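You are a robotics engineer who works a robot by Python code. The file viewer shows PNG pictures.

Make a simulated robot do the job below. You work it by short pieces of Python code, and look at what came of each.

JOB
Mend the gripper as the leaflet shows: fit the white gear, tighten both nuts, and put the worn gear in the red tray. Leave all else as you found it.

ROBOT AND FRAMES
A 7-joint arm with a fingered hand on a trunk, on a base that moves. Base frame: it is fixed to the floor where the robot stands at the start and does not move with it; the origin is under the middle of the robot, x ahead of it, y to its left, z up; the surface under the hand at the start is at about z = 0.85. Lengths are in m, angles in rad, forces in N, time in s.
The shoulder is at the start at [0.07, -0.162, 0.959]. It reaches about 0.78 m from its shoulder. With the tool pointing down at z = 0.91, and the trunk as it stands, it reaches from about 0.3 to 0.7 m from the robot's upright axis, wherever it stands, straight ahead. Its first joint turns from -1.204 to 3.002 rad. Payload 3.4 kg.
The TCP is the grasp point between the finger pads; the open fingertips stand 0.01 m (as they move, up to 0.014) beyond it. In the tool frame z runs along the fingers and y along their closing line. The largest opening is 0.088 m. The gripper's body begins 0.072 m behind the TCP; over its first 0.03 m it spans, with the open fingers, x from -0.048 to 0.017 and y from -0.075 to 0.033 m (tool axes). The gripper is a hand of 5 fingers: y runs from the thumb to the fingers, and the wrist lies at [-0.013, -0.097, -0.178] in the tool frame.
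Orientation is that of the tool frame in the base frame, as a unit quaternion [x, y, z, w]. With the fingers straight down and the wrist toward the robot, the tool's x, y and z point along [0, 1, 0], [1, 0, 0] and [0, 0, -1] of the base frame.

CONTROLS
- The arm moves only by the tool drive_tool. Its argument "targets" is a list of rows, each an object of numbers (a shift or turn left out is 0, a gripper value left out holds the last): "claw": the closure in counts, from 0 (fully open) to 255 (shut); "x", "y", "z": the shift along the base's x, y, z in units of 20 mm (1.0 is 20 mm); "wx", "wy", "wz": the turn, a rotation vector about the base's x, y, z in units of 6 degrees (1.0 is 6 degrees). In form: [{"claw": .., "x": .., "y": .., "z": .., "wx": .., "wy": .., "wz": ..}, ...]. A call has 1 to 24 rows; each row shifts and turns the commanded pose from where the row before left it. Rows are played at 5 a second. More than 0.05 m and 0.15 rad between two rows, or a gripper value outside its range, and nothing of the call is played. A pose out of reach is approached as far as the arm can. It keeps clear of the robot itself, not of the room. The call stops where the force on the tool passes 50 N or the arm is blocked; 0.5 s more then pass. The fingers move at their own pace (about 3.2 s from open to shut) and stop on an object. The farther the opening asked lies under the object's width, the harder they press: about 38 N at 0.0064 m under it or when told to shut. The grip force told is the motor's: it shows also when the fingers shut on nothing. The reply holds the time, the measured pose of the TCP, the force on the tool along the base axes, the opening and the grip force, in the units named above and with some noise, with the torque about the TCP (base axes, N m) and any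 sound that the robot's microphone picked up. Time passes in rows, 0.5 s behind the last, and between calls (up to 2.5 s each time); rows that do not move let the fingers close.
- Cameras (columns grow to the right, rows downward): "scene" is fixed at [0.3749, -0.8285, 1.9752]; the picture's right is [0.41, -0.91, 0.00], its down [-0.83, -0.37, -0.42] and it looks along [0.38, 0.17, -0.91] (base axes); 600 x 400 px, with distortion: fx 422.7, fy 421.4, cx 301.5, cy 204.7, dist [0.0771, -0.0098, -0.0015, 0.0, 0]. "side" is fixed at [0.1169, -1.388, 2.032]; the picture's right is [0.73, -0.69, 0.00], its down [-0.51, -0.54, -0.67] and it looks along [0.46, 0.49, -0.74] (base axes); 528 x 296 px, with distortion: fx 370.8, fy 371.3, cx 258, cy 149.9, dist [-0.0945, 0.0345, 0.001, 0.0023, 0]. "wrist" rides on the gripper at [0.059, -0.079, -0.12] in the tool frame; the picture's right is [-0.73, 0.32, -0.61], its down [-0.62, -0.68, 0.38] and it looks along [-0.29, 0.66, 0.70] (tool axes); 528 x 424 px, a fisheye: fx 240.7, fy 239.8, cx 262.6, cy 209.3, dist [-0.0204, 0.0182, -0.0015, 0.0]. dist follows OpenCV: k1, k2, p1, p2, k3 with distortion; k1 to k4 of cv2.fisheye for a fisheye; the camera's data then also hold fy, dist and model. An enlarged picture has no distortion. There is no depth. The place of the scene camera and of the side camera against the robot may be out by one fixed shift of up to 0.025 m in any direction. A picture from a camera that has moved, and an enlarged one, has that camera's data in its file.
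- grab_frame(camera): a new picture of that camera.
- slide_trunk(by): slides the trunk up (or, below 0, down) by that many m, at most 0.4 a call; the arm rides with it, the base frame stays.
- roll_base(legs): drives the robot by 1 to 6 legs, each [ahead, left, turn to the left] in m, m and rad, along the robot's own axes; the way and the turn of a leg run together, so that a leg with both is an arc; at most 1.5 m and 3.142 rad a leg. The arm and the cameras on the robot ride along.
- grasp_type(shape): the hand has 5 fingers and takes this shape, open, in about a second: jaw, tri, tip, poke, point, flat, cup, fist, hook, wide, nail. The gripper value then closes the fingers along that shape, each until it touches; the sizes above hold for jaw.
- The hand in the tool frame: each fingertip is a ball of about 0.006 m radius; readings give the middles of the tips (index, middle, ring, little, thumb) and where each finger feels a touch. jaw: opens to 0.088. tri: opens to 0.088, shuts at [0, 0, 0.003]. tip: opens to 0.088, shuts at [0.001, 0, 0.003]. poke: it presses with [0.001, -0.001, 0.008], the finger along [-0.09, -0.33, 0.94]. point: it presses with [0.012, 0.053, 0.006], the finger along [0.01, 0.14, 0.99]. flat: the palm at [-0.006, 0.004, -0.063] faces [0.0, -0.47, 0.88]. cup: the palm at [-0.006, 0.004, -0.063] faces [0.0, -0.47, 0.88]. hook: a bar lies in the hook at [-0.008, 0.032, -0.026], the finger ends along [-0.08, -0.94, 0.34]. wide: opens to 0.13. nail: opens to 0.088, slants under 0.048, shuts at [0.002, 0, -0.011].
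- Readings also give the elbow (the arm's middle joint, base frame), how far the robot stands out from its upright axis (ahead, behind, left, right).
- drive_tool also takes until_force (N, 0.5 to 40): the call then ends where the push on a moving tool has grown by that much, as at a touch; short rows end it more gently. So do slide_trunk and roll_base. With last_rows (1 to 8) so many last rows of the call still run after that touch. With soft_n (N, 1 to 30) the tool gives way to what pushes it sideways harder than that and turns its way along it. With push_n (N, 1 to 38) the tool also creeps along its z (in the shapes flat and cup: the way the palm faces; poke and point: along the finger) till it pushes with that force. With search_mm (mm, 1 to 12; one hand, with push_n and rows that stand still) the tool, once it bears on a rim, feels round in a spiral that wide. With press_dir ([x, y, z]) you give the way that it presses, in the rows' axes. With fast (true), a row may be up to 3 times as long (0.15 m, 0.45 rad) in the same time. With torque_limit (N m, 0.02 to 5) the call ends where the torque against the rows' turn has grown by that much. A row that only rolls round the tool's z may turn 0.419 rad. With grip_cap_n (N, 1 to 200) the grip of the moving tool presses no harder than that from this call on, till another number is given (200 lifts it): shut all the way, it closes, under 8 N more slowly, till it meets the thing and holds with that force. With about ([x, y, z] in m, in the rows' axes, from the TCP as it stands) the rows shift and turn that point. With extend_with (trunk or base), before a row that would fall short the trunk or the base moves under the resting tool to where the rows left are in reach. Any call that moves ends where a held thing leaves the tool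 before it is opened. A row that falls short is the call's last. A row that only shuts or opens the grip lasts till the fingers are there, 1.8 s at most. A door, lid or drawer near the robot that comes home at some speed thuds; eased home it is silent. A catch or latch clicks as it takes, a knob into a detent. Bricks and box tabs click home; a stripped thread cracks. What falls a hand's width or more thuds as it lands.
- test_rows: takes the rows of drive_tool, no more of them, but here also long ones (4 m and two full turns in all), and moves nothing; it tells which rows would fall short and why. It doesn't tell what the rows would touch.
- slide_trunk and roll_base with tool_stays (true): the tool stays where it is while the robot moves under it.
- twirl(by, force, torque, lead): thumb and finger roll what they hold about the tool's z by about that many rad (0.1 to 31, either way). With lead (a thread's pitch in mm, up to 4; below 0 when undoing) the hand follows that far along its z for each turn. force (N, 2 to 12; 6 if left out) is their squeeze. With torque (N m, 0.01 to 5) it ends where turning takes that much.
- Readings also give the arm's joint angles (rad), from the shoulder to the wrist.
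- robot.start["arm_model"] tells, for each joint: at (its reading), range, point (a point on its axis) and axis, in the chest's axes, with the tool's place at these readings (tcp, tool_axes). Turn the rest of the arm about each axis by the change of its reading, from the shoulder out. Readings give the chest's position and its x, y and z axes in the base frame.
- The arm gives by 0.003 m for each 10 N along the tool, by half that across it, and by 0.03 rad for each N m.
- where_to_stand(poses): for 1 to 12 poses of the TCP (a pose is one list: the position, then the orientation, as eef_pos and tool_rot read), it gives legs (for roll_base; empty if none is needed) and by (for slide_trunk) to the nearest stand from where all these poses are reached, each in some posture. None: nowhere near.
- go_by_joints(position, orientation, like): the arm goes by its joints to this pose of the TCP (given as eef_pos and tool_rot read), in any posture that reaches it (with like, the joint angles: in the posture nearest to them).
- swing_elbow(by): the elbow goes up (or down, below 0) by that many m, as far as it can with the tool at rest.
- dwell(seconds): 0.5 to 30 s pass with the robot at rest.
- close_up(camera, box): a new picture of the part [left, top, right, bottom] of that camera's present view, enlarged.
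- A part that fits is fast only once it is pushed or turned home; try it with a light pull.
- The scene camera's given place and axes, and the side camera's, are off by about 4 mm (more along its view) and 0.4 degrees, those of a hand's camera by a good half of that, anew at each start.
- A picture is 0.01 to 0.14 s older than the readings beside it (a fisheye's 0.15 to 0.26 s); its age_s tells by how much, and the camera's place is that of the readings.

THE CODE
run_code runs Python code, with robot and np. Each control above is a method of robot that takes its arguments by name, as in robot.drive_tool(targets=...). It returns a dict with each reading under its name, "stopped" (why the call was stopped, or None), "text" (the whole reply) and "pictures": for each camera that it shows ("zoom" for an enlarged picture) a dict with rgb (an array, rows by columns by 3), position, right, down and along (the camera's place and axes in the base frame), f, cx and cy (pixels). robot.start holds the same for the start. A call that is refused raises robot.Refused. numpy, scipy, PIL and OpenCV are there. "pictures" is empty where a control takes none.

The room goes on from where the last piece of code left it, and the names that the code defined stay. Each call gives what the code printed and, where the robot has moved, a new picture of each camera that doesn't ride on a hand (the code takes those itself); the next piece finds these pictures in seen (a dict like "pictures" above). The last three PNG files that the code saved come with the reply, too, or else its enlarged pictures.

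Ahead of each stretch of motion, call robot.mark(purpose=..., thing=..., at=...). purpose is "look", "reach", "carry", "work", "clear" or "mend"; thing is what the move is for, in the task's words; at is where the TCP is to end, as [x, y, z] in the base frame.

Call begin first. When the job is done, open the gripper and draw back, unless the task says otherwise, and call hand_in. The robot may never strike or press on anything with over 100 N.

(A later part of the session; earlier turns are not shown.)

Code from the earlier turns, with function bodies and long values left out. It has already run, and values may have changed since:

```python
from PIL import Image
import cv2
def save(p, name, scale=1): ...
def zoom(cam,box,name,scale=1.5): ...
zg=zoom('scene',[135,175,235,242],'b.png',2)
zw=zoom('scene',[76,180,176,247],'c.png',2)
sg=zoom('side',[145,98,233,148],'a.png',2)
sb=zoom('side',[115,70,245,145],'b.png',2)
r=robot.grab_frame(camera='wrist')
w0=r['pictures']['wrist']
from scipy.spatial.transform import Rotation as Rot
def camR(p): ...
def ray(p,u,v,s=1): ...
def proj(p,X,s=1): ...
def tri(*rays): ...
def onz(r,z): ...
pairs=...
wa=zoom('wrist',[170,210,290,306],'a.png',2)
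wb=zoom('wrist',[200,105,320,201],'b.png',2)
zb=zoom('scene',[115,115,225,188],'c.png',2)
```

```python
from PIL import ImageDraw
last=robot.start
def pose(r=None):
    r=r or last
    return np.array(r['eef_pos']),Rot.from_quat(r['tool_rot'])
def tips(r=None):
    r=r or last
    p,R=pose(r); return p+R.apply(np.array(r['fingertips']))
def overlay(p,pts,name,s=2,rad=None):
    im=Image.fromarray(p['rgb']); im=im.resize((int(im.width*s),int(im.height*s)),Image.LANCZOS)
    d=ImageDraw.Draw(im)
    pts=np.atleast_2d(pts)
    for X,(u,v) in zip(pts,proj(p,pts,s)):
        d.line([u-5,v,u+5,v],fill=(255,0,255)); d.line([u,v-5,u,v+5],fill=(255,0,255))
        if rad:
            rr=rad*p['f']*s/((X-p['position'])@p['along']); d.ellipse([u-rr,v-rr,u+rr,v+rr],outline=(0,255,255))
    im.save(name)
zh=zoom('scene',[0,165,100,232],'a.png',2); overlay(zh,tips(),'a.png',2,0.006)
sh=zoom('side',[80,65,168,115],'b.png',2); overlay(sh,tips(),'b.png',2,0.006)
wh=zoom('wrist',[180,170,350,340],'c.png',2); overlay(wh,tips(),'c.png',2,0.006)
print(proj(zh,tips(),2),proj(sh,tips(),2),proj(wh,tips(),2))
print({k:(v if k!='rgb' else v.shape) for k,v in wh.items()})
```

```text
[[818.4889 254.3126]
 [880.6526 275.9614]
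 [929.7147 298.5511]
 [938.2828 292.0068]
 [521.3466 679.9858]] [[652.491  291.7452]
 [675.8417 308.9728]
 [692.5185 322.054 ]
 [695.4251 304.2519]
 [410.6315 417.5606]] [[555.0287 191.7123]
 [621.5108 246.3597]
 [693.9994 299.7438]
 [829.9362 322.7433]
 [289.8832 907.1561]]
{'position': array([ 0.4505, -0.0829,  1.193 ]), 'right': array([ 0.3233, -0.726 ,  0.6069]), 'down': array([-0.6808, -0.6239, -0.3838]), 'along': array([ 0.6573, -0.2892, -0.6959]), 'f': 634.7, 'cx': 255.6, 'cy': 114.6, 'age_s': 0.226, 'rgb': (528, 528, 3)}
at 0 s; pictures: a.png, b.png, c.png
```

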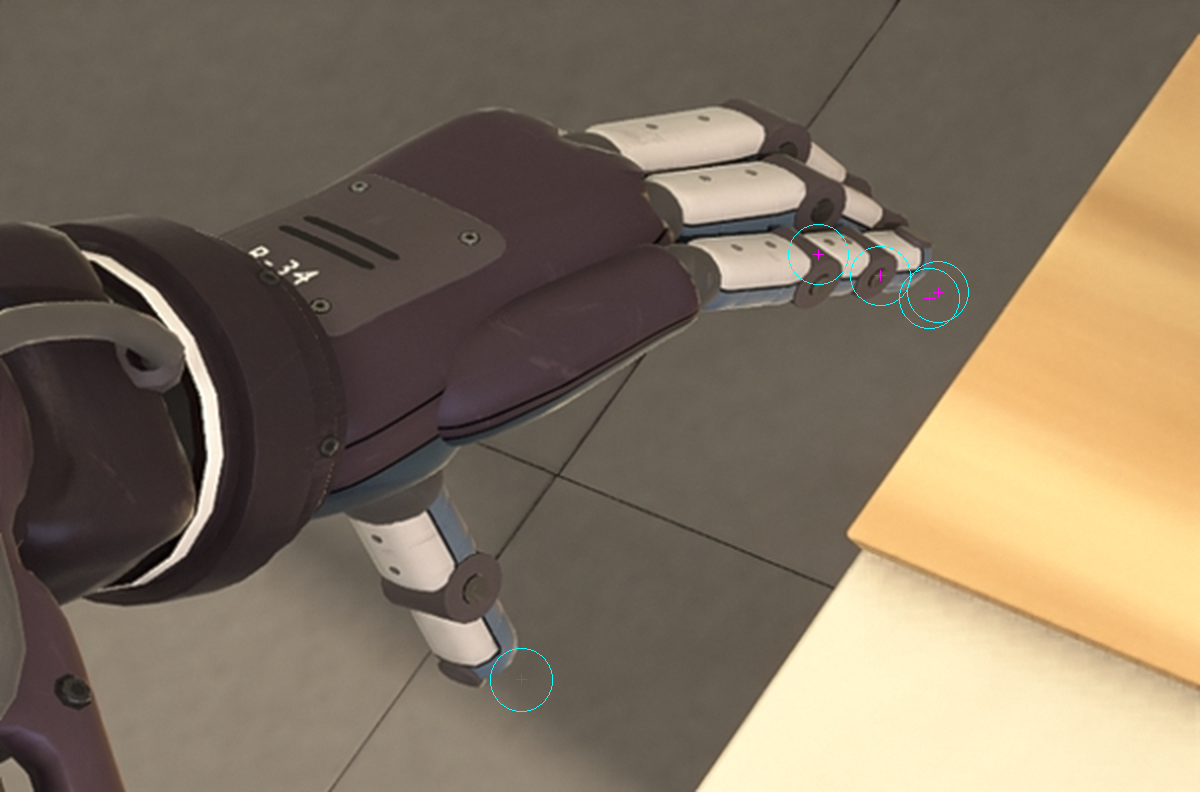

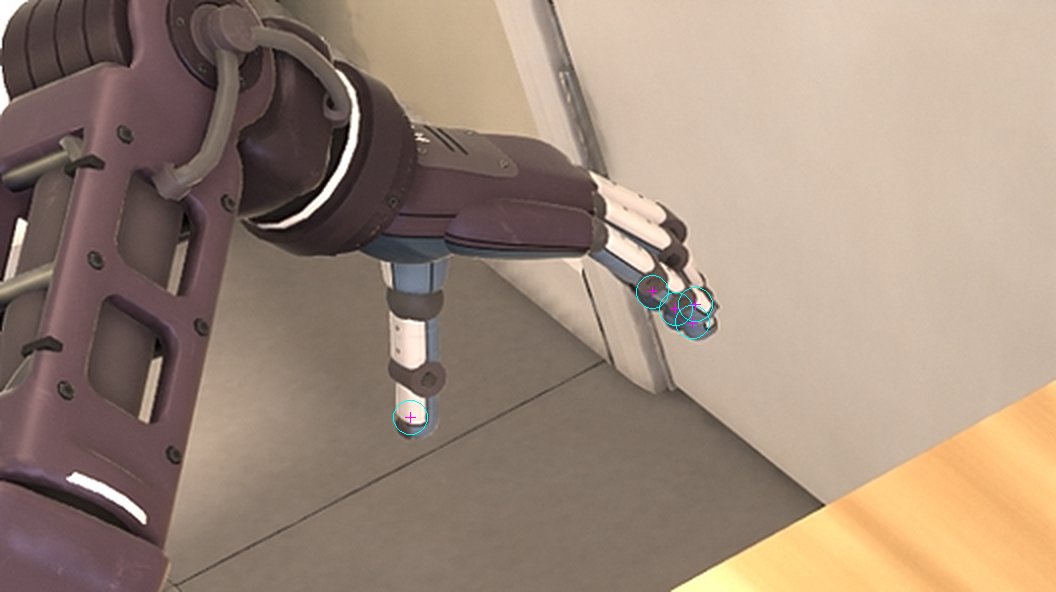

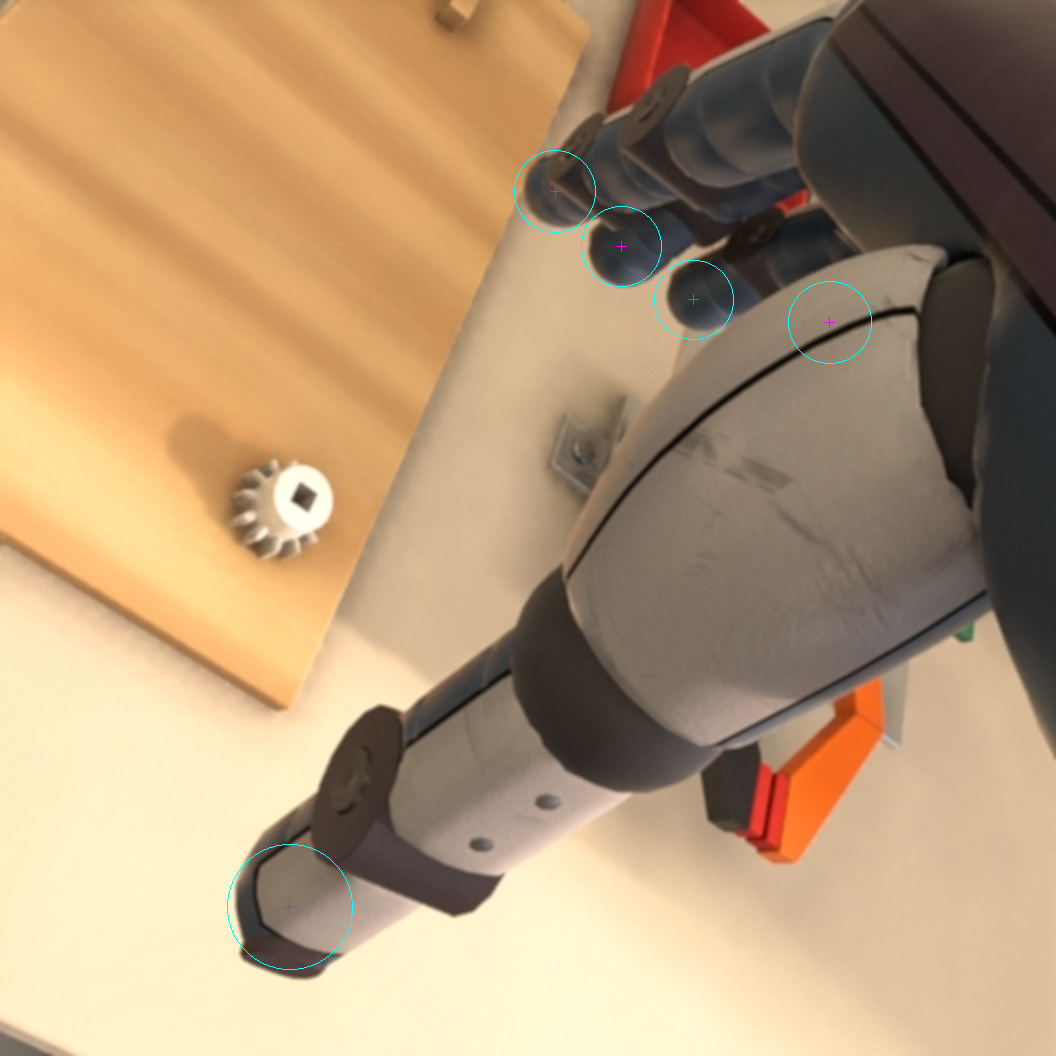

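```python
from scipy.optimize import least_squares
for p in (zg,zw,zb,zh): p['cam']='scene'
for p in (sg,sb,sh): p['cam']='side'
for p in (w0,wa,wb,wh): p['cam']='wrist'
obs={k:[a,b] for k,(a,b) in pairs.items()}
obs['gear']+=[(wa,512,494)]
obs['plFR']+=[(wh,901,744)]
obs['bFR']=[(wa,497,799),(zw,627,623),(sg,107,447)]
obs['bBR']=[(wb,675,718),(zb,757,316),(sb,744,263)]
obs['bBL']=[(wb,187,273),(zb,224,116),(sb,577,142)]
obs['r1']=[(wb,276,519),(zb,254,328),(sb,546,206)]
obs['r2']=[(wb,303,544),(zb,281,338),(sb,555,214)]
obs['r3']=[(wb,457,680),(zb,437,398),(sg,528,42)]
obs['r4']=[(wb,484,704),(zb,465,408),(sg,542,54)]
obs['r5']=[(wb,351,420),(zb,345,193)]
obs['r6']=[(wb,546,597),(zb,554,271),(sb,676,223)]
obs['tBL']=[(wb,401,23),(sb,785,32)]
obs['bFL']=[(zh,848,535),(sb,158,373)]
known=[(zh,482,655,tips()[4],4),(sh,415,418,tips()[4],4),(wh,560,191,tips()[0],3),(wh,626,248,tips()[1],3),(wh,701,296,tips()[2],3)]
def corr(p,x):
    q=dict(p); c=p['cam']
    R=camR(p)
    i={'scene':3,'side':9,'wrist':15}[c]
    R2=R@Rot.from_rotvec(x[i+3:i+6]).as_matrix()
    q['position']=np.array(p['position'])+R@x[i:i+3]+(x[:3] if c!='wrist' else 0)
    q['right'],q['down'],q['along']=R2.T
    return q
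sig=np.r_[[0.015]*3,[0.003,0.003,0.006],[0.005]*3,[0.003,0.003,0.006],[0.005]*3,[0.0015,0.0015,0.003],[0.003]*3]
def BA(obs,known,extra=None,x0=None):
    names=list(obs)
    X0=np.array([tri(*[ray(o[0],o[1],o[2],2) for o in obs[n]])[0] for n in names])
    def res(v):
        x=v[:21]; X=v[21:].reshape(-1,3); out=[x/sig]
        for n,Xi in zip(names,X):
            for o in obs[n]:
                s=o[3] if len(o)>3 else 1.5
                out.append((proj(corr(o[0],x),Xi,2)[0]-o[1:3])/s)
        for p,u,vv,Xk,s in known: out.append((proj(corr(p,x),Xk,2)[0]-(u,vv))/s)
        if extra: out.append(np.array(extra(dict(zip(names,X)))))
        return np.concatenate(out)
    s=least_squares(res,np.r_[np.zeros(21),X0.ravel()],x_scale=0.001)
    cov=np.linalg.inv(s.jac.T@s.jac); sd=np.sqrt(np.diag(cov))
    return s.x[:21],dict(zip(names,s.x[21:].reshape(-1,3))),dict(zip(names,sd[21:].reshape(-1,3))),s
def ex(P):
    o=[]
    for g in (['bFR','bBR','bBL','bFL'],['r1','r2','r3','r4','r5','r6'],['covFL','covBL','covBR','covFR'],['nutL','nutR'],['plFL','plFR','plBR']):
        m=np.mean([P[k][2] for k in g]); o+=[(P[k][2]-m)/0.0004 for k in g]
    return o
cx,P,SD,s=BA(obs,known,ex)
print(cx,s.cost)
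for k in P: print(k,P[k],SD[k])
```

```text
[ 0.0002 -0.0032 -0.0027 -0.0005  0.0014  0.0042 -0.001   0.0014 -0.0008  0.0009 -0.0014 -0.0029  0.0017 -0.0025  0.0017 -0.0003 -0.0003 -0.0029
 -0.0024 -0.0039  0.0014] 25.88838259162745
nutL [ 0.7053 -0.2875  0.9515] [0.0015 0.0017 0.0019]
nutR [ 0.7091 -0.3928  0.9515] [0.0016 0.0021 0.0019]
covFL [ 0.681  -0.2772  0.936 ] [0.0014 0.0015 0.0017]
covBL [ 0.7297 -0.2751  0.9361] [0.0016 0.0015 0.0017]
covBR [ 0.7345 -0.4023  0.9361] [0.0017 0.0021 0.0017]
covFR [ 0.6856 -0.4044  0.9362] [0.0014 0.0021 0.0017]
gear [ 0.6128 -0.1886  0.8805] [0.001  0.0007 0.0016]
plFL [ 0.6464 -0.2784  0.9103] [0.0012 0.0013 0.0017]
plFR [ 0.6511 -0.4056  0.9104] [0.0012 0.0019 0.0016]
plBR [ 0.7463 -0.4011  0.9103] [0.0018 0.002  0.0017]
bolt [ 0.7089 -0.3969  0.8598] [0.0016 0.0022 0.0026]
bFR [ 0.571  -0.2211  0.8597] [0.0008 0.0008 0.0018]
bBR [ 0.8855 -0.2126  0.8603] [0.0026 0.0011 0.0019]
bBL [ 0.882  -0.0351  0.8597] [0.0027 0.0012 0.0019]
r1 [ 0.8195 -0.0914  0.8715] [0.0023 0.0009 0.0018]
r2 [ 0.8198 -0.1002  0.8714] [0.0022 0.0009 0.0018]
r3 [ 0.8209 -0.1508  0.8713] [0.0022 0.0009 0.0018]
r4 [ 0.8211 -0.16    0.8712] [0.0022 0.0009 0.0018]
r5 [ 0.8685 -0.0901  0.8715] [0.0026 0.001  0.0018]
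r6 [ 0.8703 -0.159   0.8716] [0.0025 0.001  0.0018]
tBL [ 1.0645 -0.0239  0.8516] [0.0042 0.0016 0.0023]
bFL [ 0.5652 -0.043   0.8598] [0.001  0.0012 0.0019]
at 0 s; pictures: none, as the robot has not moved
```

```python
sc=dict(robot.start['pictures']['scene']); sc['cam']='scene'
sd_=dict(robot.start['pictures']['side']); sd_['cam']='side'
print({k:(v if k!='rgb' else v.shape) for k,v in sc.items()})
def cr(p,u,v,s=2): return ray(corr(p,cx),u,v,s)
print('table FL',onz(cr(sb,28,457),0.85),onz(cr(sc,54,238,1),0.85),'front',onz(cr(sc,400,386,1),0.85))
print('tray FL rim',tri(cr(zb,762,392),cr(sg,719,88)),'BL rim',tri(cr(zb,905,135),cr(wb,815,609),cr(sb,833,211)))
print('tray FR rim',onz(cr(zb,1066,497),0.88))
print('leaflet bottom-left',tri(cr(zg,920,175),cr(sg,785,372)),'top-left',tri(cr(sc,220,94,1),cr(sd_,231,68,1)),'top right',tri(cr(sc,378,146,1),cr(sd_,307,113,1)))
print('nut dia',np.linalg.norm(onz(cr(zg,325,150),0.9515)-onz(cr(zg,438,140),0.9515)))
print('hub dia',np.linalg.norm(onz(cr(wa,468,492),0.8805)-onz(cr(wa,556,498),0.8805)))
sq=[onz(cr(wa,u,v),0.8805) for u,v in [(508,472),(534,489),(520,517),(493,499)]]; print(np.array(sq))
for i in range(4):
    d=sq[(i+1)%4]-sq[i]; print(np.linalg.norm(d),np.degrees(np.arctan2(d[1],d[0])))
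sq=[onz(cr(zw,u,v),0.8805) for u,v in [(574,367),(598,376),(584,401),(560,391)]]; print(np.array(sq))
for i in range(4):
    d=sq[(i+1)%4]-sq[i]; print(np.linalg.norm(d),np.degrees(np.arctan2(d[1],d[0])))
R0=Rot.from_matrix(np.array([[0,1,0],[1,0,0],[0,0,-1]]).T)
def RY(deg): return Rot.from_euler('z',deg,degrees=True)*R0
Q=lambda d:list(RY(d).as_quat())
ps=[[0.705,-0.2875,0.945]+Q(0),[0.709,-0.393,0.945]+Q(0),[0.845,-0.125,0.875]+Q(0),[0.91,-0.28,0.88]+Q(0),[0.613,-0.189,0.875]+Q(0),[0.709,-0.393,1.0]+Q(0)]
print(robot.where_to_stand(poses=ps))
zoom('side',[0,100,300,296],'a.png',2)
zoom('scene',[0,200,300,400],'b.png',2)
```

```text
{'position': array([ 0.3749, -0.8285,  1.9752]), 'right': array([ 0.4093, -0.9124,  0.    ]), 'down': array([-0.8272, -0.3711, -0.4219]), 'along': array([ 0.3849,  0.1727, -0.9066]), 'f': 422.7, 'cx': 301.5, 'cy': 204.7, 'fy': 421.4, 'dist': array([ 0.0771, -0.0098, -0.0015,  0.    ,  0.    ]), 'model': 'radial', 'age_s': 0.08, 'rgb': (400, 600, 3), 'cam': 'scene'}
table FL [ 0.4747 -0.0455  0.85  ] [ 0.478  -0.0422  0.85  ] front [ 0.5072 -1.0329  0.85  ]
tray FL rim (array([ 0.8552, -0.2375,  0.8803]), [0.0005662809181679966, 0.0005662809181680179]) BL rim (array([ 0.9444, -0.2304,  0.8817]), [0.00202480929474824, 0.00022114944135718153, 0.001887321994579412])
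tray FR rim [ 0.8609 -0.3309  0.88  ]
leaflet bottom-left (array([ 0.7846, -0.3641,  0.8561]), [0.0005570008618924168, 0.000557000861892435]) top-left (array([ 0.9338, -0.3573,  1.1135]), [0.0002985351763331948, 0.00029853517633325957]) top right (array([ 0.9481, -0.7726,  1.1188]), [0.0007664426833985837, 0.000766442683398791])
nut dia 0.025617362303631826
hub dia 0.01861673914501707
[[ 0.6156 -0.1859  0.8805]
 [ 0.6159 -0.1921  0.8805]
 [ 0.6095 -0.1922  0.8805]
 [ 0.6093 -0.1858  0.8805]]
0.006174334669198546 -86.98605481799082
0.00634143313847602 -179.16486432726586
0.006365900371295208 92.16785987073277
0.0062577734335686535 -0.9442167900292175
[[ 0.6164 -0.1847  0.8805]
 [ 0.6167 -0.1912  0.8805]
 [ 0.6099 -0.1919  0.8805]
 [ 0.6098 -0.1852  0.8805]]
0.0065275497962703315 -86.77320702745324
0.006836243652049063 -174.57401972221405
0.006650826892837529 91.3326920891108
0.0066129231108282725 4.4631706393753445
{'stopped': None, 'text': 'legs: [[0.225, -0.225, 0.0], [0.0, 0.0, 0.262]]\nby: 0.1', 'legs': [[0.225, -0.225, 0.0], [0.0, 0.0, 0.262]], 'by': 0.1, 'pictures': {}}
at 0 s; pictures: scene, side, a.png, b.png
```

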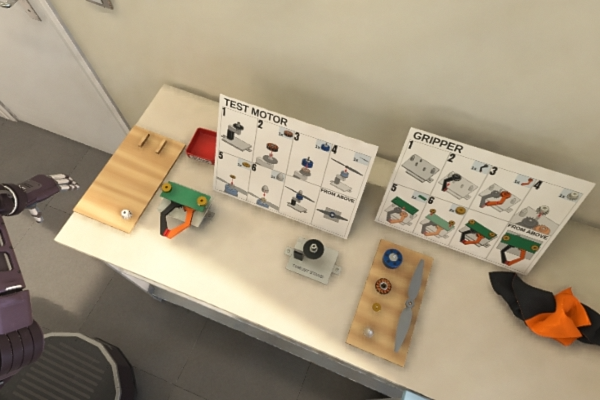

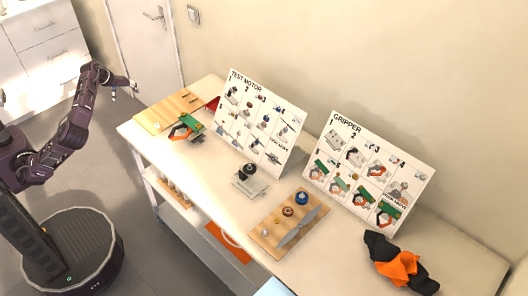

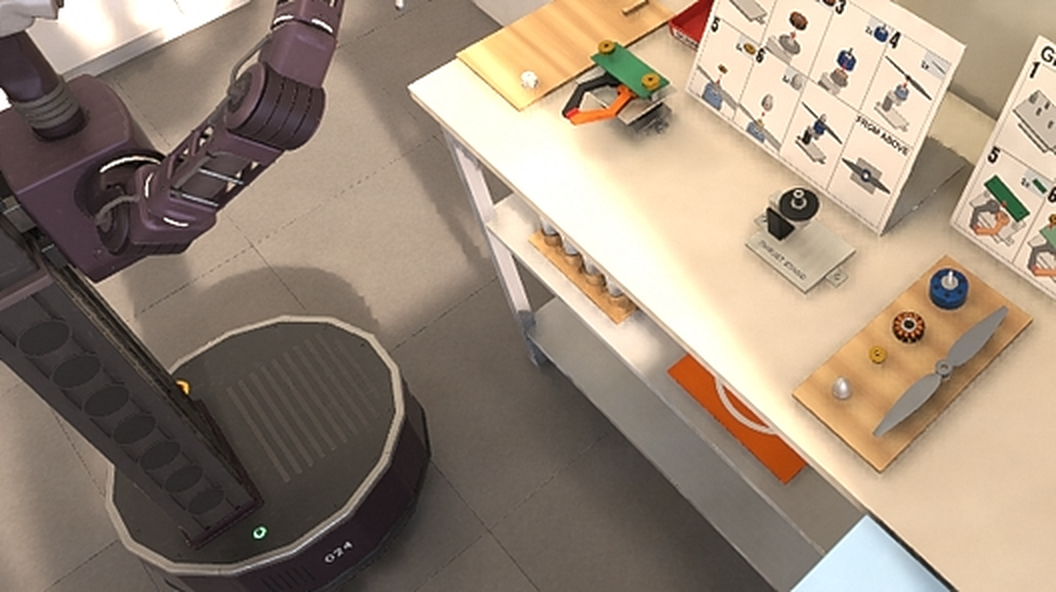

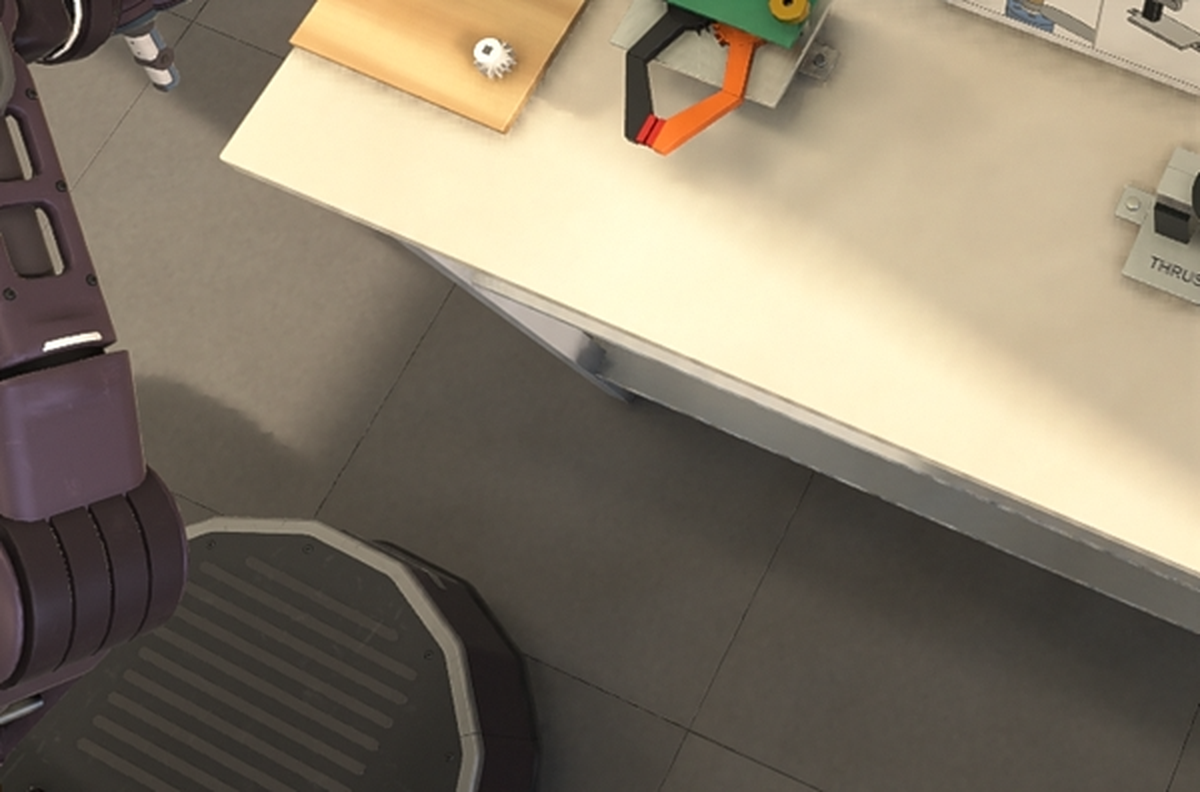

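```python
am=robot.start['arm_model']
AT=np.array(am['at']);RNG=np.array(am['range']);PT=np.array(am['point']);AX=np.array(am['axis']);AX/=np.linalg.norm(AX,axis=1)[:,None]
T0=np.array(am['tcp']);TA=np.array(am['tool_axes']).T
def rod(a,t):
    K=np.array([[0,-a[2],a[1]],[a[2],0,-a[0]],[-a[1],a[0],0]]);return np.eye(3)+np.sin(t)*K+(1-np.cos(t))*K@K
def fk(q,full=False):
    R=np.eye(3);t=np.zeros(3);pts=[];axs=[]
    for i in range(7):
        pts.append(R@PT[i]+t);axs.append(R@AX[i])
        Ri=rod(AX[i],q[i]-AT[i]);t=t+R@(PT[i]-Ri@PT[i]);R=R@Ri
    if full: return R@T0+t,R@TA,np.array(pts),np.array(axs)
    return R@T0+t,R@TA
def ik(p,R,q0):
    mid=RNG.mean(1);half=(RNG[:,1]-RNG[:,0])/2
    def res(q):
        pp,RR=fk(q)
        m=np.minimum(q-RNG[:,0],RNG[:,1]-q)
        return np.r_[(pp-p)*100,Rot.from_matrix(RR@R.T).as_rotvec()*20,0.1*np.exp(-m*4)]
    s=least_squares(res,np.clip(q0,RNG[:,0]+1e-3,RNG[:,1]-1e-3),bounds=(RNG[:,0],RNG[:,1]),max_nfev=60)
    q=s.x;pp,RR=fk(q)
    return q,np.linalg.norm(pp-p),np.minimum(q-RNG[:,0],RNG[:,1]-q).min()
tg=[([0.705,-0.2875,0.945],2),([0.709,-0.393,0.945],2),([0.709,-0.393,1.0],2),([0.845,-0.125,0.875],2),([0.89,-0.275,0.875],2),([0.613,-0.189,0.875],2),([0.725,-0.33,0.925],45),([0.725,-0.33,0.925],-45)]
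import time
t0=time.time()
for bx,by,h,tz in [(0.2,0,0,0.1),(0.2,0,0,0.2),(0.2,-0.1,0,0.1),(0.2,-0.1,0,0.2),(0.2,-0.1,0,0.3),(0.2,-0.15,0.3,0.2),(0.2,-0.15,0.3,0.3),(0.2,-0.2,0.5,0.25)]:
    Rb=Rot.from_euler('z',h).as_matrix(); c=np.array([bx,by,0.9587+tz]); out=[]
    for p,yaw in tg:
        q,e,m=ik(Rb.T@(np.array(p)-c),Rb.T@RY(yaw).as_matrix(),AT); out.append(f'{m:.2f}/{e*1000:.0f}/{q[3]:.2f}')
    print(bx,by,h,tz,out)
print(time.time()-t0)
```

```text
0.2 0 0 0.1 ['0.36/0/1.93', '0.38/0/1.66', '0.28/0/1.59', '0.52/0/1.36', '0.57/0/0.88', '0.07/0/2.45', '0.40/0/1.43', '0.13/0/1.82']
0.2 0 0 0.2 ['0.50/0/1.95', '0.60/0/1.67', '0.47/0/1.68', '0.60/0/1.29', '0.67/0/0.76', '0.15/0/2.36', '0.57/0/1.42', '0.21/0/1.81']
0.2 -0.1 0 0.1 ['0.36/0/2.05', '0.37/0/1.90', '0.30/0/1.84', '0.49/0/1.27', '0.54/0/1.02', '0.07/0/2.44', '0.51/0/1.68', '0.14/0/1.90']
0.2 -0.1 0 0.2 ['0.41/0/2.06', '0.51/0/1.92', '0.43/0/1.92', '0.54/0/1.19', '0.65/0/0.93', '0.16/0/2.35', '0.67/0/1.67', '0.16/0/1.89']
0.2 -0.1 0 0.3 ['0.48/0/1.95', '0.67/0/1.81', '0.58/0/1.89', '0.59/0/0.93', '0.51/0/0.55', '0.19/0/2.14', '0.81/0/1.54', '0.21/0/1.76']
0.2 -0.15 0.3 0.2 ['0.25/0/2.26', '0.37/0/2.14', '0.31/0/2.14', '0.46/0/1.42', '0.62/0/1.28', '0.03/0/2.48', '0.60/0/1.91', '0.01/0/2.09']
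0.2 -0.15 0.3 0.3 ['0.37/0/2.14', '0.49/0/2.03', '0.41/0/2.10', '0.56/0/1.21', '0.77/0/1.05', '0.05/0/2.25', '0.73/0/1.78', '0.09/0/1.95']
0.2 -0.2 0.5 0.25 ['0.19/0/2.32', '0.29/0/2.23', '0.24/0/2.27', '0.45/0/1.42', '0.64/0/1.35', '0.00/1/2.42', '0.52/0/2.00', '0.00/2/2.12']
3.3058764934539795
at 0 s; pictures: none, as the robot has not moved
```

```python
def show(r,full=False):
    global last
    if 'eef_pos' in r: last=r
    if full: print(r['text']); return r
    skip=('joint angles','elbow','trunk travel','robot x','stands out','chest','shape','tool_rot')
    p,R=pose(r); e=(R*R0.inv()).as_rotvec(degrees=True)
    print(' | '.join(l for l in r['text'].split('\n') if not l.startswith(skip)),'| rot',np.round(e,2))
    return r
robot.mark(purpose='reach',thing='left nut',at=[0.705,-0.2875,0.945])
show(robot.slide_trunk(by=0.18,tool_stays=True),True)
show(robot.roll_base(legs=[[0.19,0,0]]),True)
```

```text
t: 3.2
eef_pos: [0.5289, -0.1428, 1.0716]
tool_rot: [0.707, 0.708, 0.001, -0.001]
wrist_force: [-0.1, -0.1, 0.0]
torque: [0.01, 0.0, 0.01]
opening: 0.0876
grasp_force: 0.0
shape: jaw
fingertips: [[0.0049, 0.0497, 0.0021], [-0.0091, 0.0509, 0.0026], [-0.0229, 0.0502, 0.0002], [-0.0355, 0.0484, -0.0162], [-0.0003, -0.0499, 0.0008]]
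joint angles: [2.225, 0.766, -2.056, 1.908, 1.408, -1.119, 1.176]
elbow: [0.2688, -0.3559, 1.2747]
trunk travel left (down, up): [-0.626, 0.314]
robot x, y, heading: [0.0004, -0.0021, 0.004]
stands out: [0.593, 0.261, 0.261, 0.432]
chest position: [0.0003, -0.0014, 1.138]
chest axes: [[1.0, 0.0, -0.0008], [0.0, 1.0, 0.0017], [0.0008, -0.0017, 1.0]]
t: 5.2
eef_pos: [0.7189, -0.1417, 1.0701]
tool_rot: [0.707, 0.707, 0.0, -0.001]
wrist_force: [0.1, -0.2, 0.3]
torque: [0.01, 0.0, 0.0]
opening: 0.0876
grasp_force: 0.0
shape: jaw
fingertips: [[0.0049, 0.0497, 0.0021], [-0.0091, 0.0509, 0.0026], [-0.0229, 0.0502, 0.0002], [-0.0355, 0.0484, -0.0162], [-0.0003, -0.0499, 0.0008]]
joint angles: [2.227, 0.766, -2.054, 1.906, 1.412, -1.121, 1.175]
elbow: [0.4606, -0.3561, 1.2731]
trunk travel left (down, up): [-0.625, 0.315]
robot x, y, heading: [0.193, -0.0002, -0.001]
stands out: [0.594, 0.261, 0.261, 0.432]
chest position: [0.191, -0.0026, 1.1385]
chest axes: [[1.0, 0.0, -0.0014], [0.0, 1.0, 0.0017], [0.0014, -0.0017, 1.0]]
at 5 s; pictures: scene, side
```

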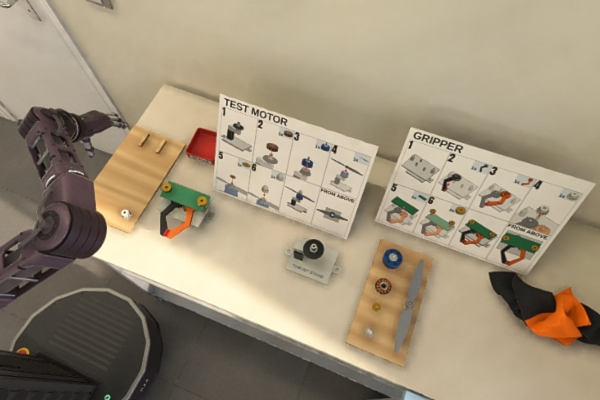

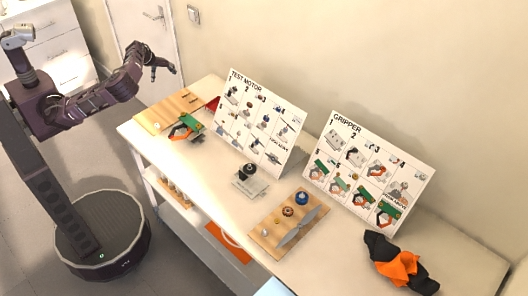

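```python
show(robot.grasp_type(shape='tip'))
def zoom(cam,box,name=None,scale=2):
    r=robot.close_up(camera=cam,box=[int(b) for b in box])
    p=r['pictures']['zoom']; p['cam']=cam
    if name: save(p,name,scale)
    return p
def grab(cam,name=None,scale=2):
    r=robot.grab_frame(camera=cam); p=r['pictures'][cam]; p['cam']=cam
    if name: save(p,name,scale)
    return p
def zat(cam,X,name=None,w=None,scale=2):
    p=grab(cam); u,v=proj(corr(p,cx),X)[0]
    H,W=p['rgb'].shape[:2]
    w=w or {'scene':100,'side':88,'wrist':90}[cam]
    h=w if cam=='wrist' else w*H/W
    l=np.clip(u-w/2,0,W-w); t=np.clip(v-h/2,0,H-h)
    return zoom(cam,[l,t,l+w,t+h],name,scale)
w1=grab('wrist','a.png')
w1r=zat('wrist',[0.85,-0.125,0.87],'b.png',150)
w1g=zat('wrist',P['gear'],'c.png',100)
for i in range(3):
    r=robot.grab_frame(camera='wrist'); print(r['text'], r['pictures']['wrist']['position'], r['pictures']['wrist']['along'], r.keys())
```

```text
t: 6.0 | eef_pos: [0.7184, -0.1436, 1.0716] | wrist_force: [0.0, -0.8, -0.9] | torque: [0.02, 0.01, 0.0] | opening: 0.0861 | grasp_force: 0.0 | fingertips: [[0.0001, 0.048, 0.0019], [-0.0073, -0.0036, -0.038], [-0.0206, -0.0054, -0.0428], [-0.031, -0.0079, -0.0457], [-0.0003, -0.0499, 0.0008]] | rot [0.16 0.   0.  ]
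taken [ 0.6405 -0.0827  1.1927] [ 0.6569 -0.2881 -0.6968] dict_keys(['stopped', 'text', 'taken', 'pictures'])
taken [ 0.6405 -0.0827  1.1927] [ 0.6569 -0.2881 -0.6968] dict_keys(['stopped', 'text', 'taken', 'pictures'])
taken [ 0.6405 -0.0827  1.1927] [ 0.6569 -0.2881 -0.6968] dict_keys(['stopped', 'text', 'taken', 'pictures'])
at 6 s; pictures: scene, side, a.png, b.png, c.png
```

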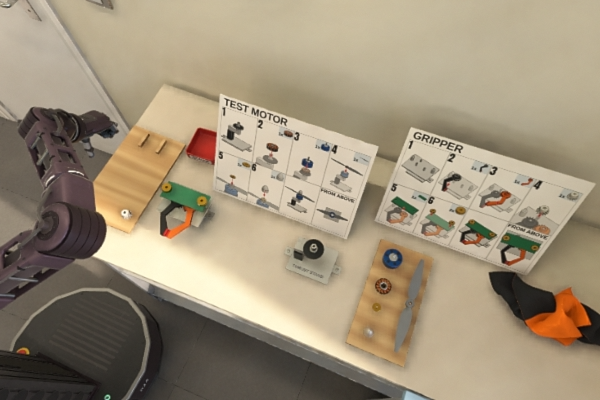

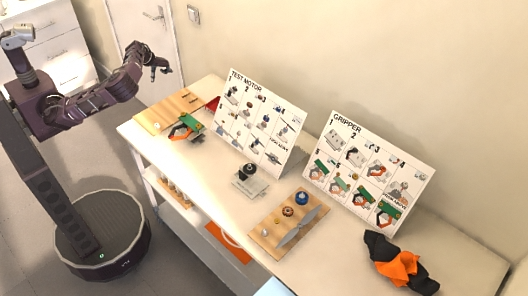

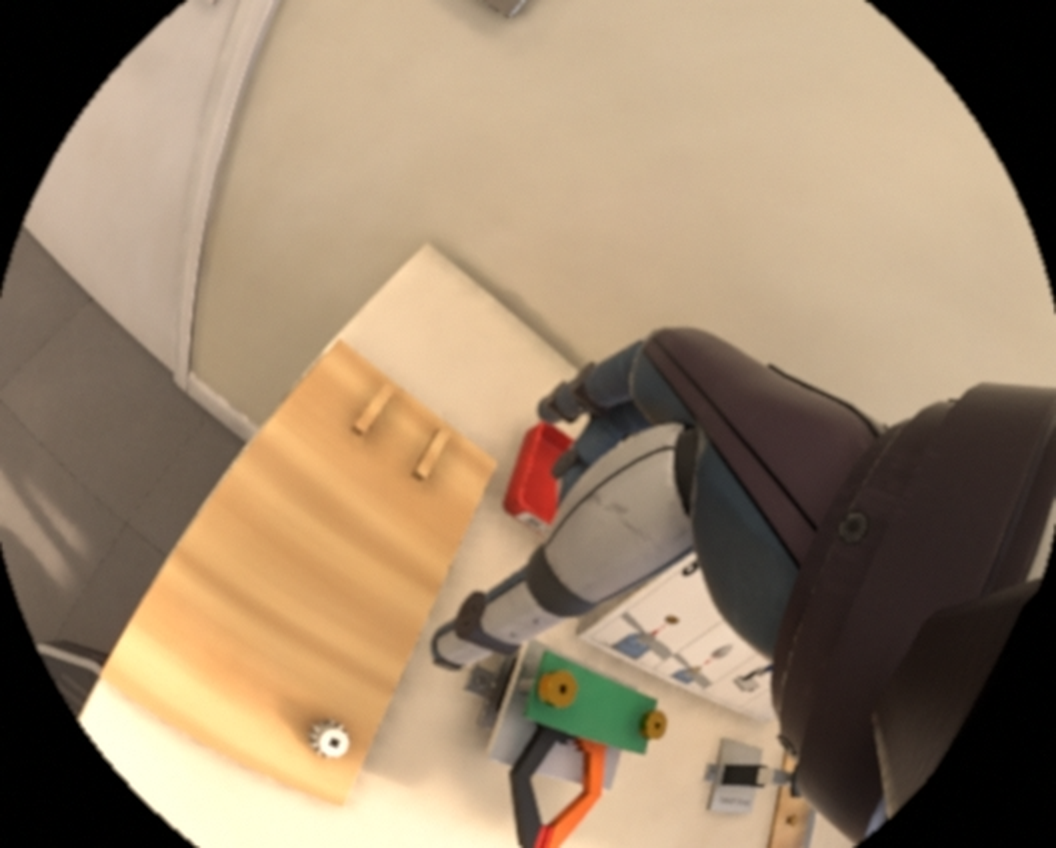

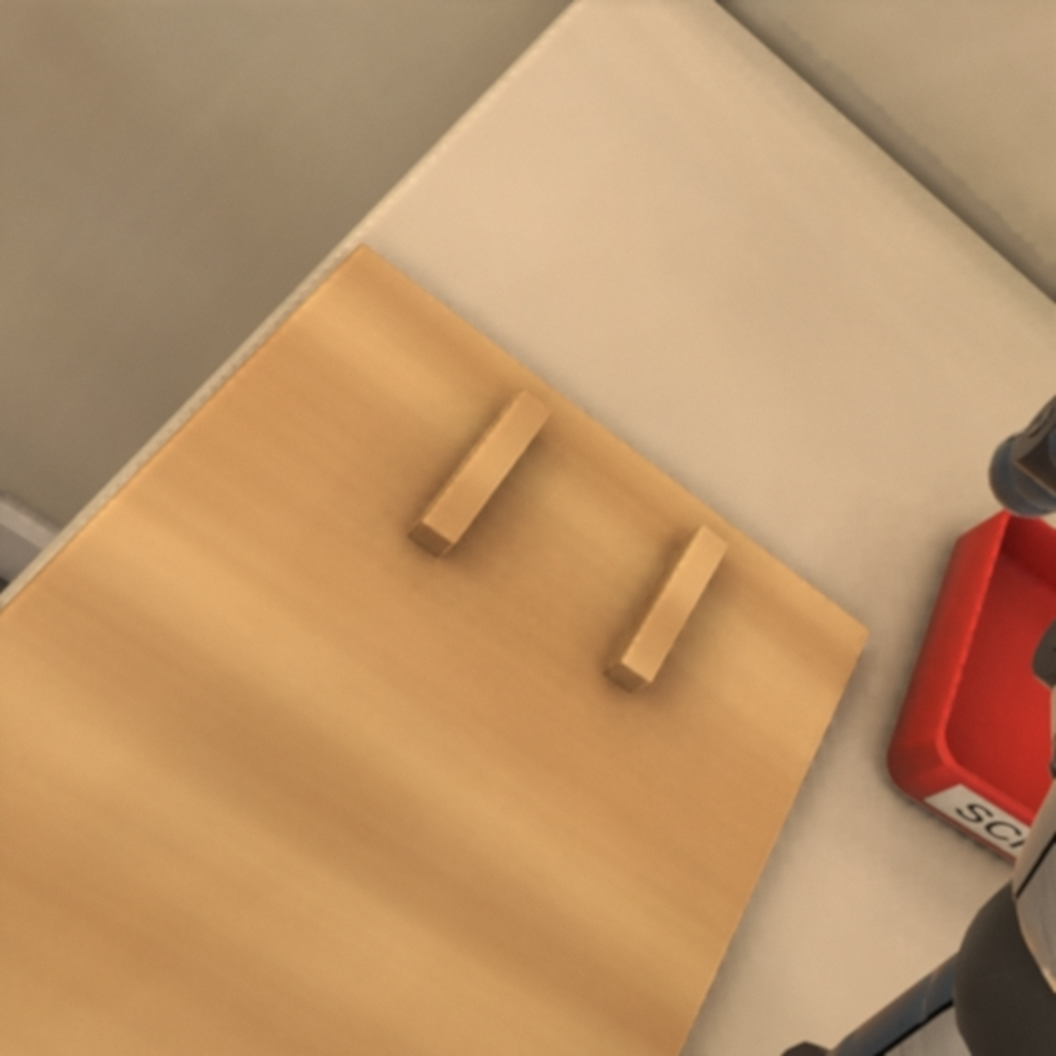

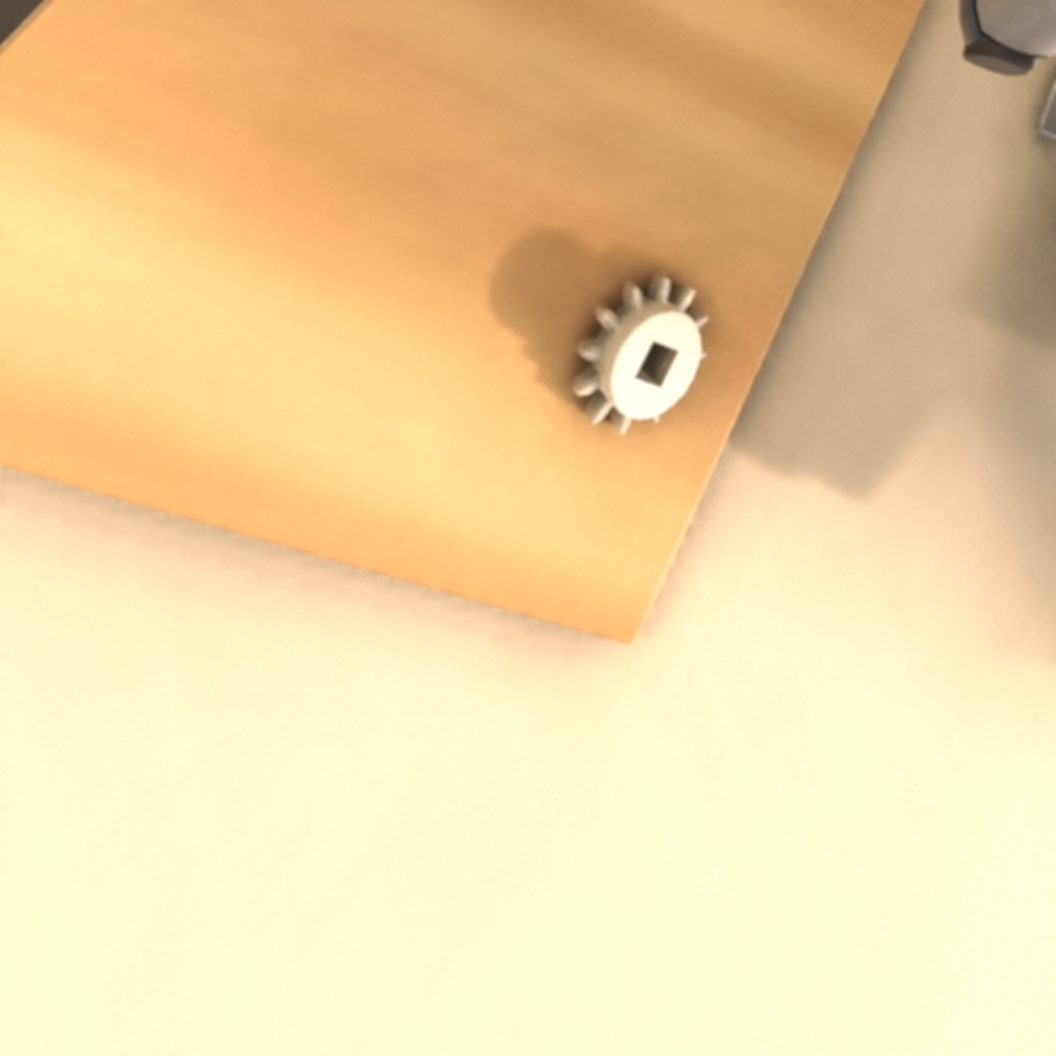

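```python
w1n=zat('wrist',[0.70,-0.32,0.93],'a.png',110)
```

```text
at 6 s; pictures: a.png
```

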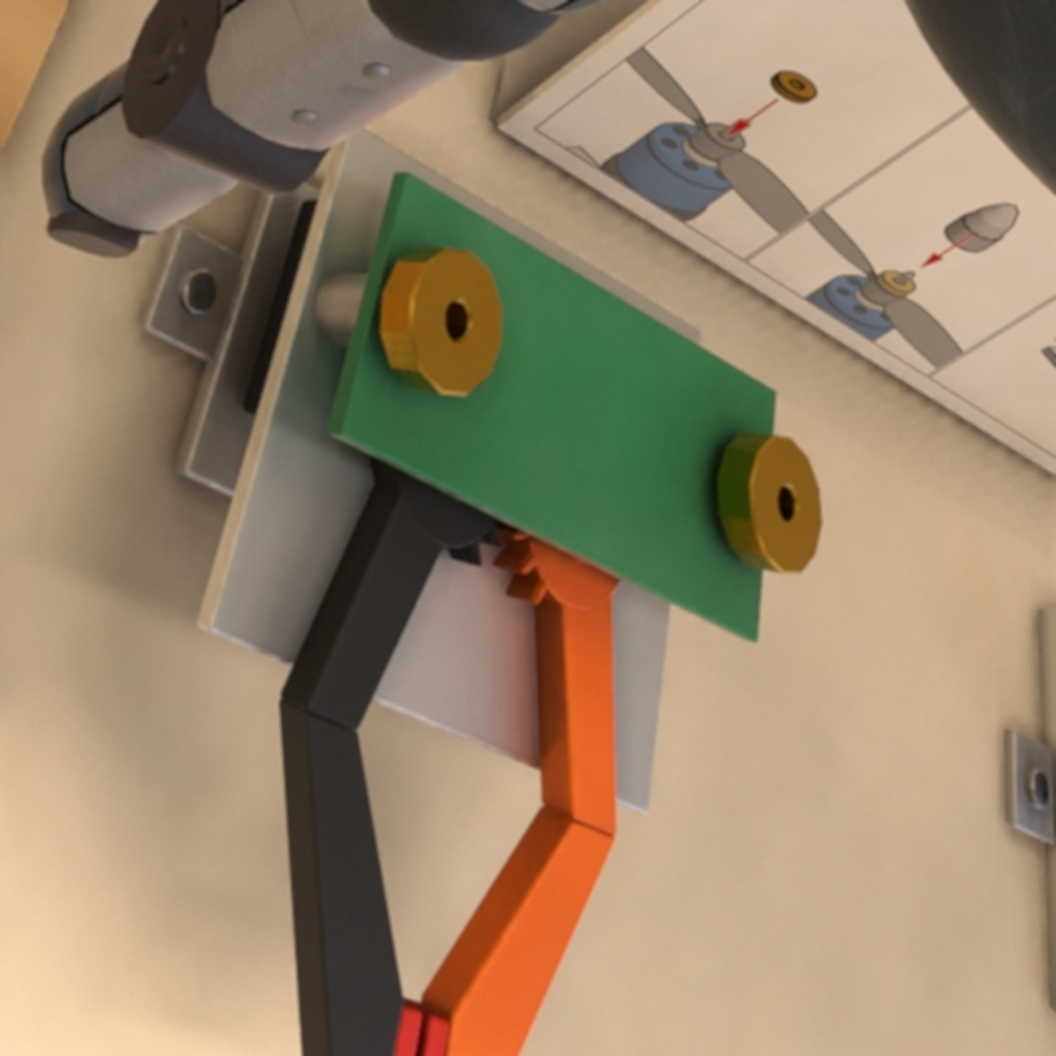

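```python
def add(p,**kw):
    for k,v in kw.items(): obs.setdefault(k,[]).append((p,)+tuple(v))
add(w1n,nutL=(457,320),nutR=(787,503),covFL=(341,435),covBL=(408,173),covBR=(776,391),covFR=(757,641),plFL=(212,629),plFR=(648,812),plBR=(699,331))
add(w1g,gear=(657,364),bFR=(632,644))
add(w1r,bBL=(363,243),bBR=(869,632),r1=(420,521),r2=(450,542),r3=(619,661),r4=(650,683),r5=(525,389),r6=(728,543))
def vkey(p): return tuple(np.round(p['position'],5))
def BA(obs,known,extra=None):
    names=[n for n in obs if len(obs[n])>1]
    views=sorted({vkey(o[0]) for n in names for o in obs[n] if o[0]['cam']=='wrist'})
    X0=np.array([tri(*[ray(corr(o[0],cx),o[1],o[2],2) for o in obs[n]])[0] for n in names])
    rows=[(i,o) for i,n in enumerate(names) for o in obs[n]]
    idx=np.array([i for i,o in rows]); O=[o for i,o in rows]+[(k[0],k[1],k[2],k[4]) for k in known]
    XK=np.array([k[3] for k in known]); nk=len(known)
    ci=np.array([{'scene':0,'side':1,'wrist':2}[o[0]['cam']] for o in O])
    vi=np.array([views.index(vkey(o[0])) if (o[0]['cam']=='wrist' and j<len(rows)) else len(views) for j,o in enumerate(O)])
    Rs=np.array([camR(o[0]) for o in O]);Ps=np.array([o[0]['position'] for o in O])
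    F=np.array([o[0]['f'] for o in O]);C=np.array([[o[0]['cx'],o[0]['cy']] for o in O])
    UV=np.array([o[1:3] for o in O],float);S=np.array([o[3] if len(o)>3 else 1.5 for o in O])
    nv=len(views); vs=np.tile([0.0004]*3+[0.001]*3,nv)
    def res(v):
        x=v[:21];V=np.r_[v[21:21+6*nv],np.zeros(6)].reshape(-1,6);X=v[21+6*nv:].reshape(-1,3)
        c=x[3:].reshape(3,6)
        R2=Rot.from_rotvec(V[vi,3:]).as_matrix()@Rs@Rot.from_rotvec(c[ci,3:]).as_matrix()
        P2=Ps+np.einsum('nij,nj->ni',Rs,c[ci,:3])+(ci<2)[:,None]*x[:3]+V[vi,:3]
        d=np.einsum('nji,nj->ni',R2,np.r_[X[idx],XK]-P2)
        uv=(F[:,None]*d[:,:2]/d[:,2:]+C+0.5)*2-0.5
        out=[((uv-UV)/S[:,None]).ravel(),x/sig,v[21:21+6*nv]/vs]
        if extra: out.append(np.array(extra(dict(zip(names,X)))))
        return np.concatenate(out)
    s=least_squares(res,np.r_[cx,np.zeros(6*nv),X0.ravel()],x_scale=0.001,loss='soft_l1',f_scale=2)
    cov=np.linalg.inv(s.jac.T@s.jac); sd=np.sqrt(np.diag(cov))
    rr=s.fun[:2*len(O)].reshape(-1,2)
    for j in np.where(np.linalg.norm(rr,axis=1)>2.5)[0]: print('outlier',names[idx[j]] if j<len(idx) else 'known',O[j][0]['cam'],O[j][1:3],rr[j])
    global VO; VO=dict(zip(views,s.x[21:21+6*nv].reshape(-1,6)))
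    return s.x[:21],dict(zip(names,s.x[21+6*nv:].reshape(-1,3))),dict(zip(names,sd[21+6*nv:].reshape(-1,3))),s
cx,P,SD,s=BA(obs,known,ex)
print(cx,s.cost,VO)
for k in P: print(k,P[k],SD[k])
```

```text
outlier bFR wrist (497, 799) [-0.2357  3.6755]
outlier bBR side (744, 263) [2.8678 1.8736]
[ 0.0008 -0.0065  0.0023 -0.0018  0.0006  0.0032 -0.0019  0.0025 -0.0026  0.002  -0.0003 -0.0051  0.0012 -0.0028  0.0002 -0.001  -0.0001 -0.003
 -0.0014 -0.0007  0.0004] 35.96377199817178 {(np.float64(0.4505), np.float64(-0.0829), np.float64(1.193)): array([-0.    ,  0.0001,  0.0001,  0.0003,  0.0002,  0.0005]), (np.float64(0.6405), np.float64(-0.0827), np.float64(1.1927)): array([-0.0001, -0.0001, -0.0002, -0.0003,  0.0001, -0.0006])}
nutL [ 0.707  -0.2876  0.9502] [0.0008 0.0009 0.001 ]
nutR [ 0.7112 -0.3934  0.9502] [0.0009 0.0012 0.0011]
covFL [ 0.6819 -0.2781  0.936 ] [0.0008 0.0008 0.0011]
covBL [ 0.731  -0.2761  0.9363] [0.0009 0.0009 0.0011]
covBR [ 0.7362 -0.4035  0.936 ] [0.001  0.0012 0.0011]
covFR [ 0.6871 -0.4056  0.936 ] [0.0009 0.0012 0.0011]
gear [ 0.614  -0.1891  0.8796] [0.0007 0.0007 0.0012]
plFL [ 0.6473 -0.2799  0.9108] [0.0008 0.0008 0.0012]
plFR [ 0.6524 -0.4071  0.9103] [0.0009 0.0012 0.0012]
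plBR [ 0.7479 -0.4026  0.9104] [0.001  0.0012 0.0012]
bolt [ 0.7104 -0.3984  0.8595] [0.0012 0.0016 0.0023]
bFR [ 0.5711 -0.2219  0.8594] [0.0007 0.0007 0.0013]
bBR [ 0.8877 -0.2132  0.8599] [0.0015 0.0009 0.0014]
bBL [ 0.8835 -0.0351  0.8593] [0.0016 0.0009 0.0014]
r1 [ 0.821  -0.0914  0.871 ] [0.0013 0.0008 0.0014]
r2 [ 0.8213 -0.1001  0.8708] [0.0013 0.0007 0.0014]
r3 [ 0.8227 -0.151   0.8708] [0.0013 0.0008 0.0013]
r4 [ 0.8228 -0.1605  0.8709] [0.0013 0.0008 0.0013]
r5 [ 0.8704 -0.0903  0.8711] [0.0015 0.0008 0.0014]
r6 [ 0.8724 -0.1591  0.8711] [0.0014 0.0008 0.0014]
tBL [ 1.0668 -0.0237  0.8515] [0.0027 0.0013 0.0019]
bFL [ 0.5655 -0.0433  0.8594] [0.0009 0.001  0.0014]
at 6 s; pictures: none, as the robot has not moved
```

```python
from scipy.spatial.transform import Slerp
CLAW=0
def path_rows(wps,R1=None,claw=None,v=0.15,start=None,r=0.03,nmin=2,claw_span=(0,1),rot_span=(0,1)):
    p0,Ra=pose() if start is None else start
    pts=[np.array(p0,float)]+[np.array(w,float) for w in wps]
    dense=[pts[0]]
    for i in range(1,len(pts)-1):
        a,b,c=pts[i-1],pts[i],pts[i+1]
        ra=min(r,0.45*np.linalg.norm(b-a)); rc=min(r*1.5,0.45*np.linalg.norm(c-b))
        s0=b+(a-b)/np.linalg.norm(a-b)*ra; s1=b+(c-b)/np.linalg.norm(c-b)*rc
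        for t in np.linspace(0,1,15): dense.append((1-t)**2*s0+2*t*(1-t)*b+t*t*s1)
    dense.append(pts[-1]); dense=np.array(dense)
    L=np.r_[0,np.cumsum(np.linalg.norm(np.diff(dense,axis=0),axis=1))]
    rv=(R1*Ra.inv()).as_rotvec() if R1 is not None else np.zeros(3)
    n=int(min(24,max(nmin,np.ceil(L[-1]/v*5),np.ceil(np.linalg.norm(rv)/0.085/(rot_span[1]-rot_span[0])))))
    t=np.linspace(0,1,n+1); s=3*t**2-2*t**3
    X=np.array([np.interp(s*L[-1],L,dense[:,k]) for k in range(3)]).T
    tr=np.clip((t-rot_span[0])/(rot_span[1]-rot_span[0]),0,1); sr=3*tr**2-2*tr**3
    rows=[]
    for i in range(n):
        d=(X[i+1]-X[i])/0.02; w=np.degrees(rv)*(sr[i+1]-sr[i])/6
        row=dict(x=d[0],y=d[1],z=d[2],wx=w[0],wy=w[1],wz=w[2])
        if claw is not None and t[i]>=claw_span[0]: row['claw']=claw
        rows.append({k:float(x) for k,x in row.items()})
    return rows
def go(wps,R1=None,claw=None,v=0.15,r=0.03,nmin=2,claw_span=(0,1),rot_span=(0,1),pre=[],post=[],**kw):
    return show(robot.drive_tool(targets=pre+path_rows(wps,R1,claw,v,None,r,nmin,claw_span,rot_span)+post,**kw))
def row(dx=0,dy=0,dz=0,wx=0,wy=0,wz=0,claw=None):
    d=dict(x=dx/0.02,y=dy/0.02,z=dz/0.02,wx=wx/6,wy=wy/6,wz=wz/6)
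    if claw is not None: d['claw']=claw
    return {k:float(x) for k,x in d.items()}
robot.mark(purpose='reach',thing='left nut',at=[0.707,-0.2876,0.948])
go([[0.707,-0.2876,1.02],[0.707,-0.2876,0.975]],RY(2),claw=130,v=0.13)
w2=zat('wrist',P['nutL']+[0,0,0.008],'a.png',110)
overlay(corr(w2,cx),np.r_[tips()[[0,4]],[P['nutL']]],'b.png',2,0.006)
w2b=zat('wrist',P['nutL']+[0,-0.03,0.0],'c.png',220)
```

```text
t: 8.8 | eef_pos: [0.7071, -0.2867, 0.975] | wrist_force: [0.7, 0.4, -0.8] | torque: [0.0, 0.0, 0.03] | opening: 0.0426 | grasp_force: 0.0 | fingertips: [[-0.0002, 0.0278, 0.0038], [-0.0073, -0.0034, -0.0406], [-0.0206, -0.006, -0.047], [-0.0308, -0.0067, -0.0513], [0.0001, -0.0281, 0.0029]] | joints allow a turn about the tool's z of: [1.396, -1.571] | rot [0.16 0.   2.27]
at 9 s; pictures: scene, side, a.png, b.png, c.png
```

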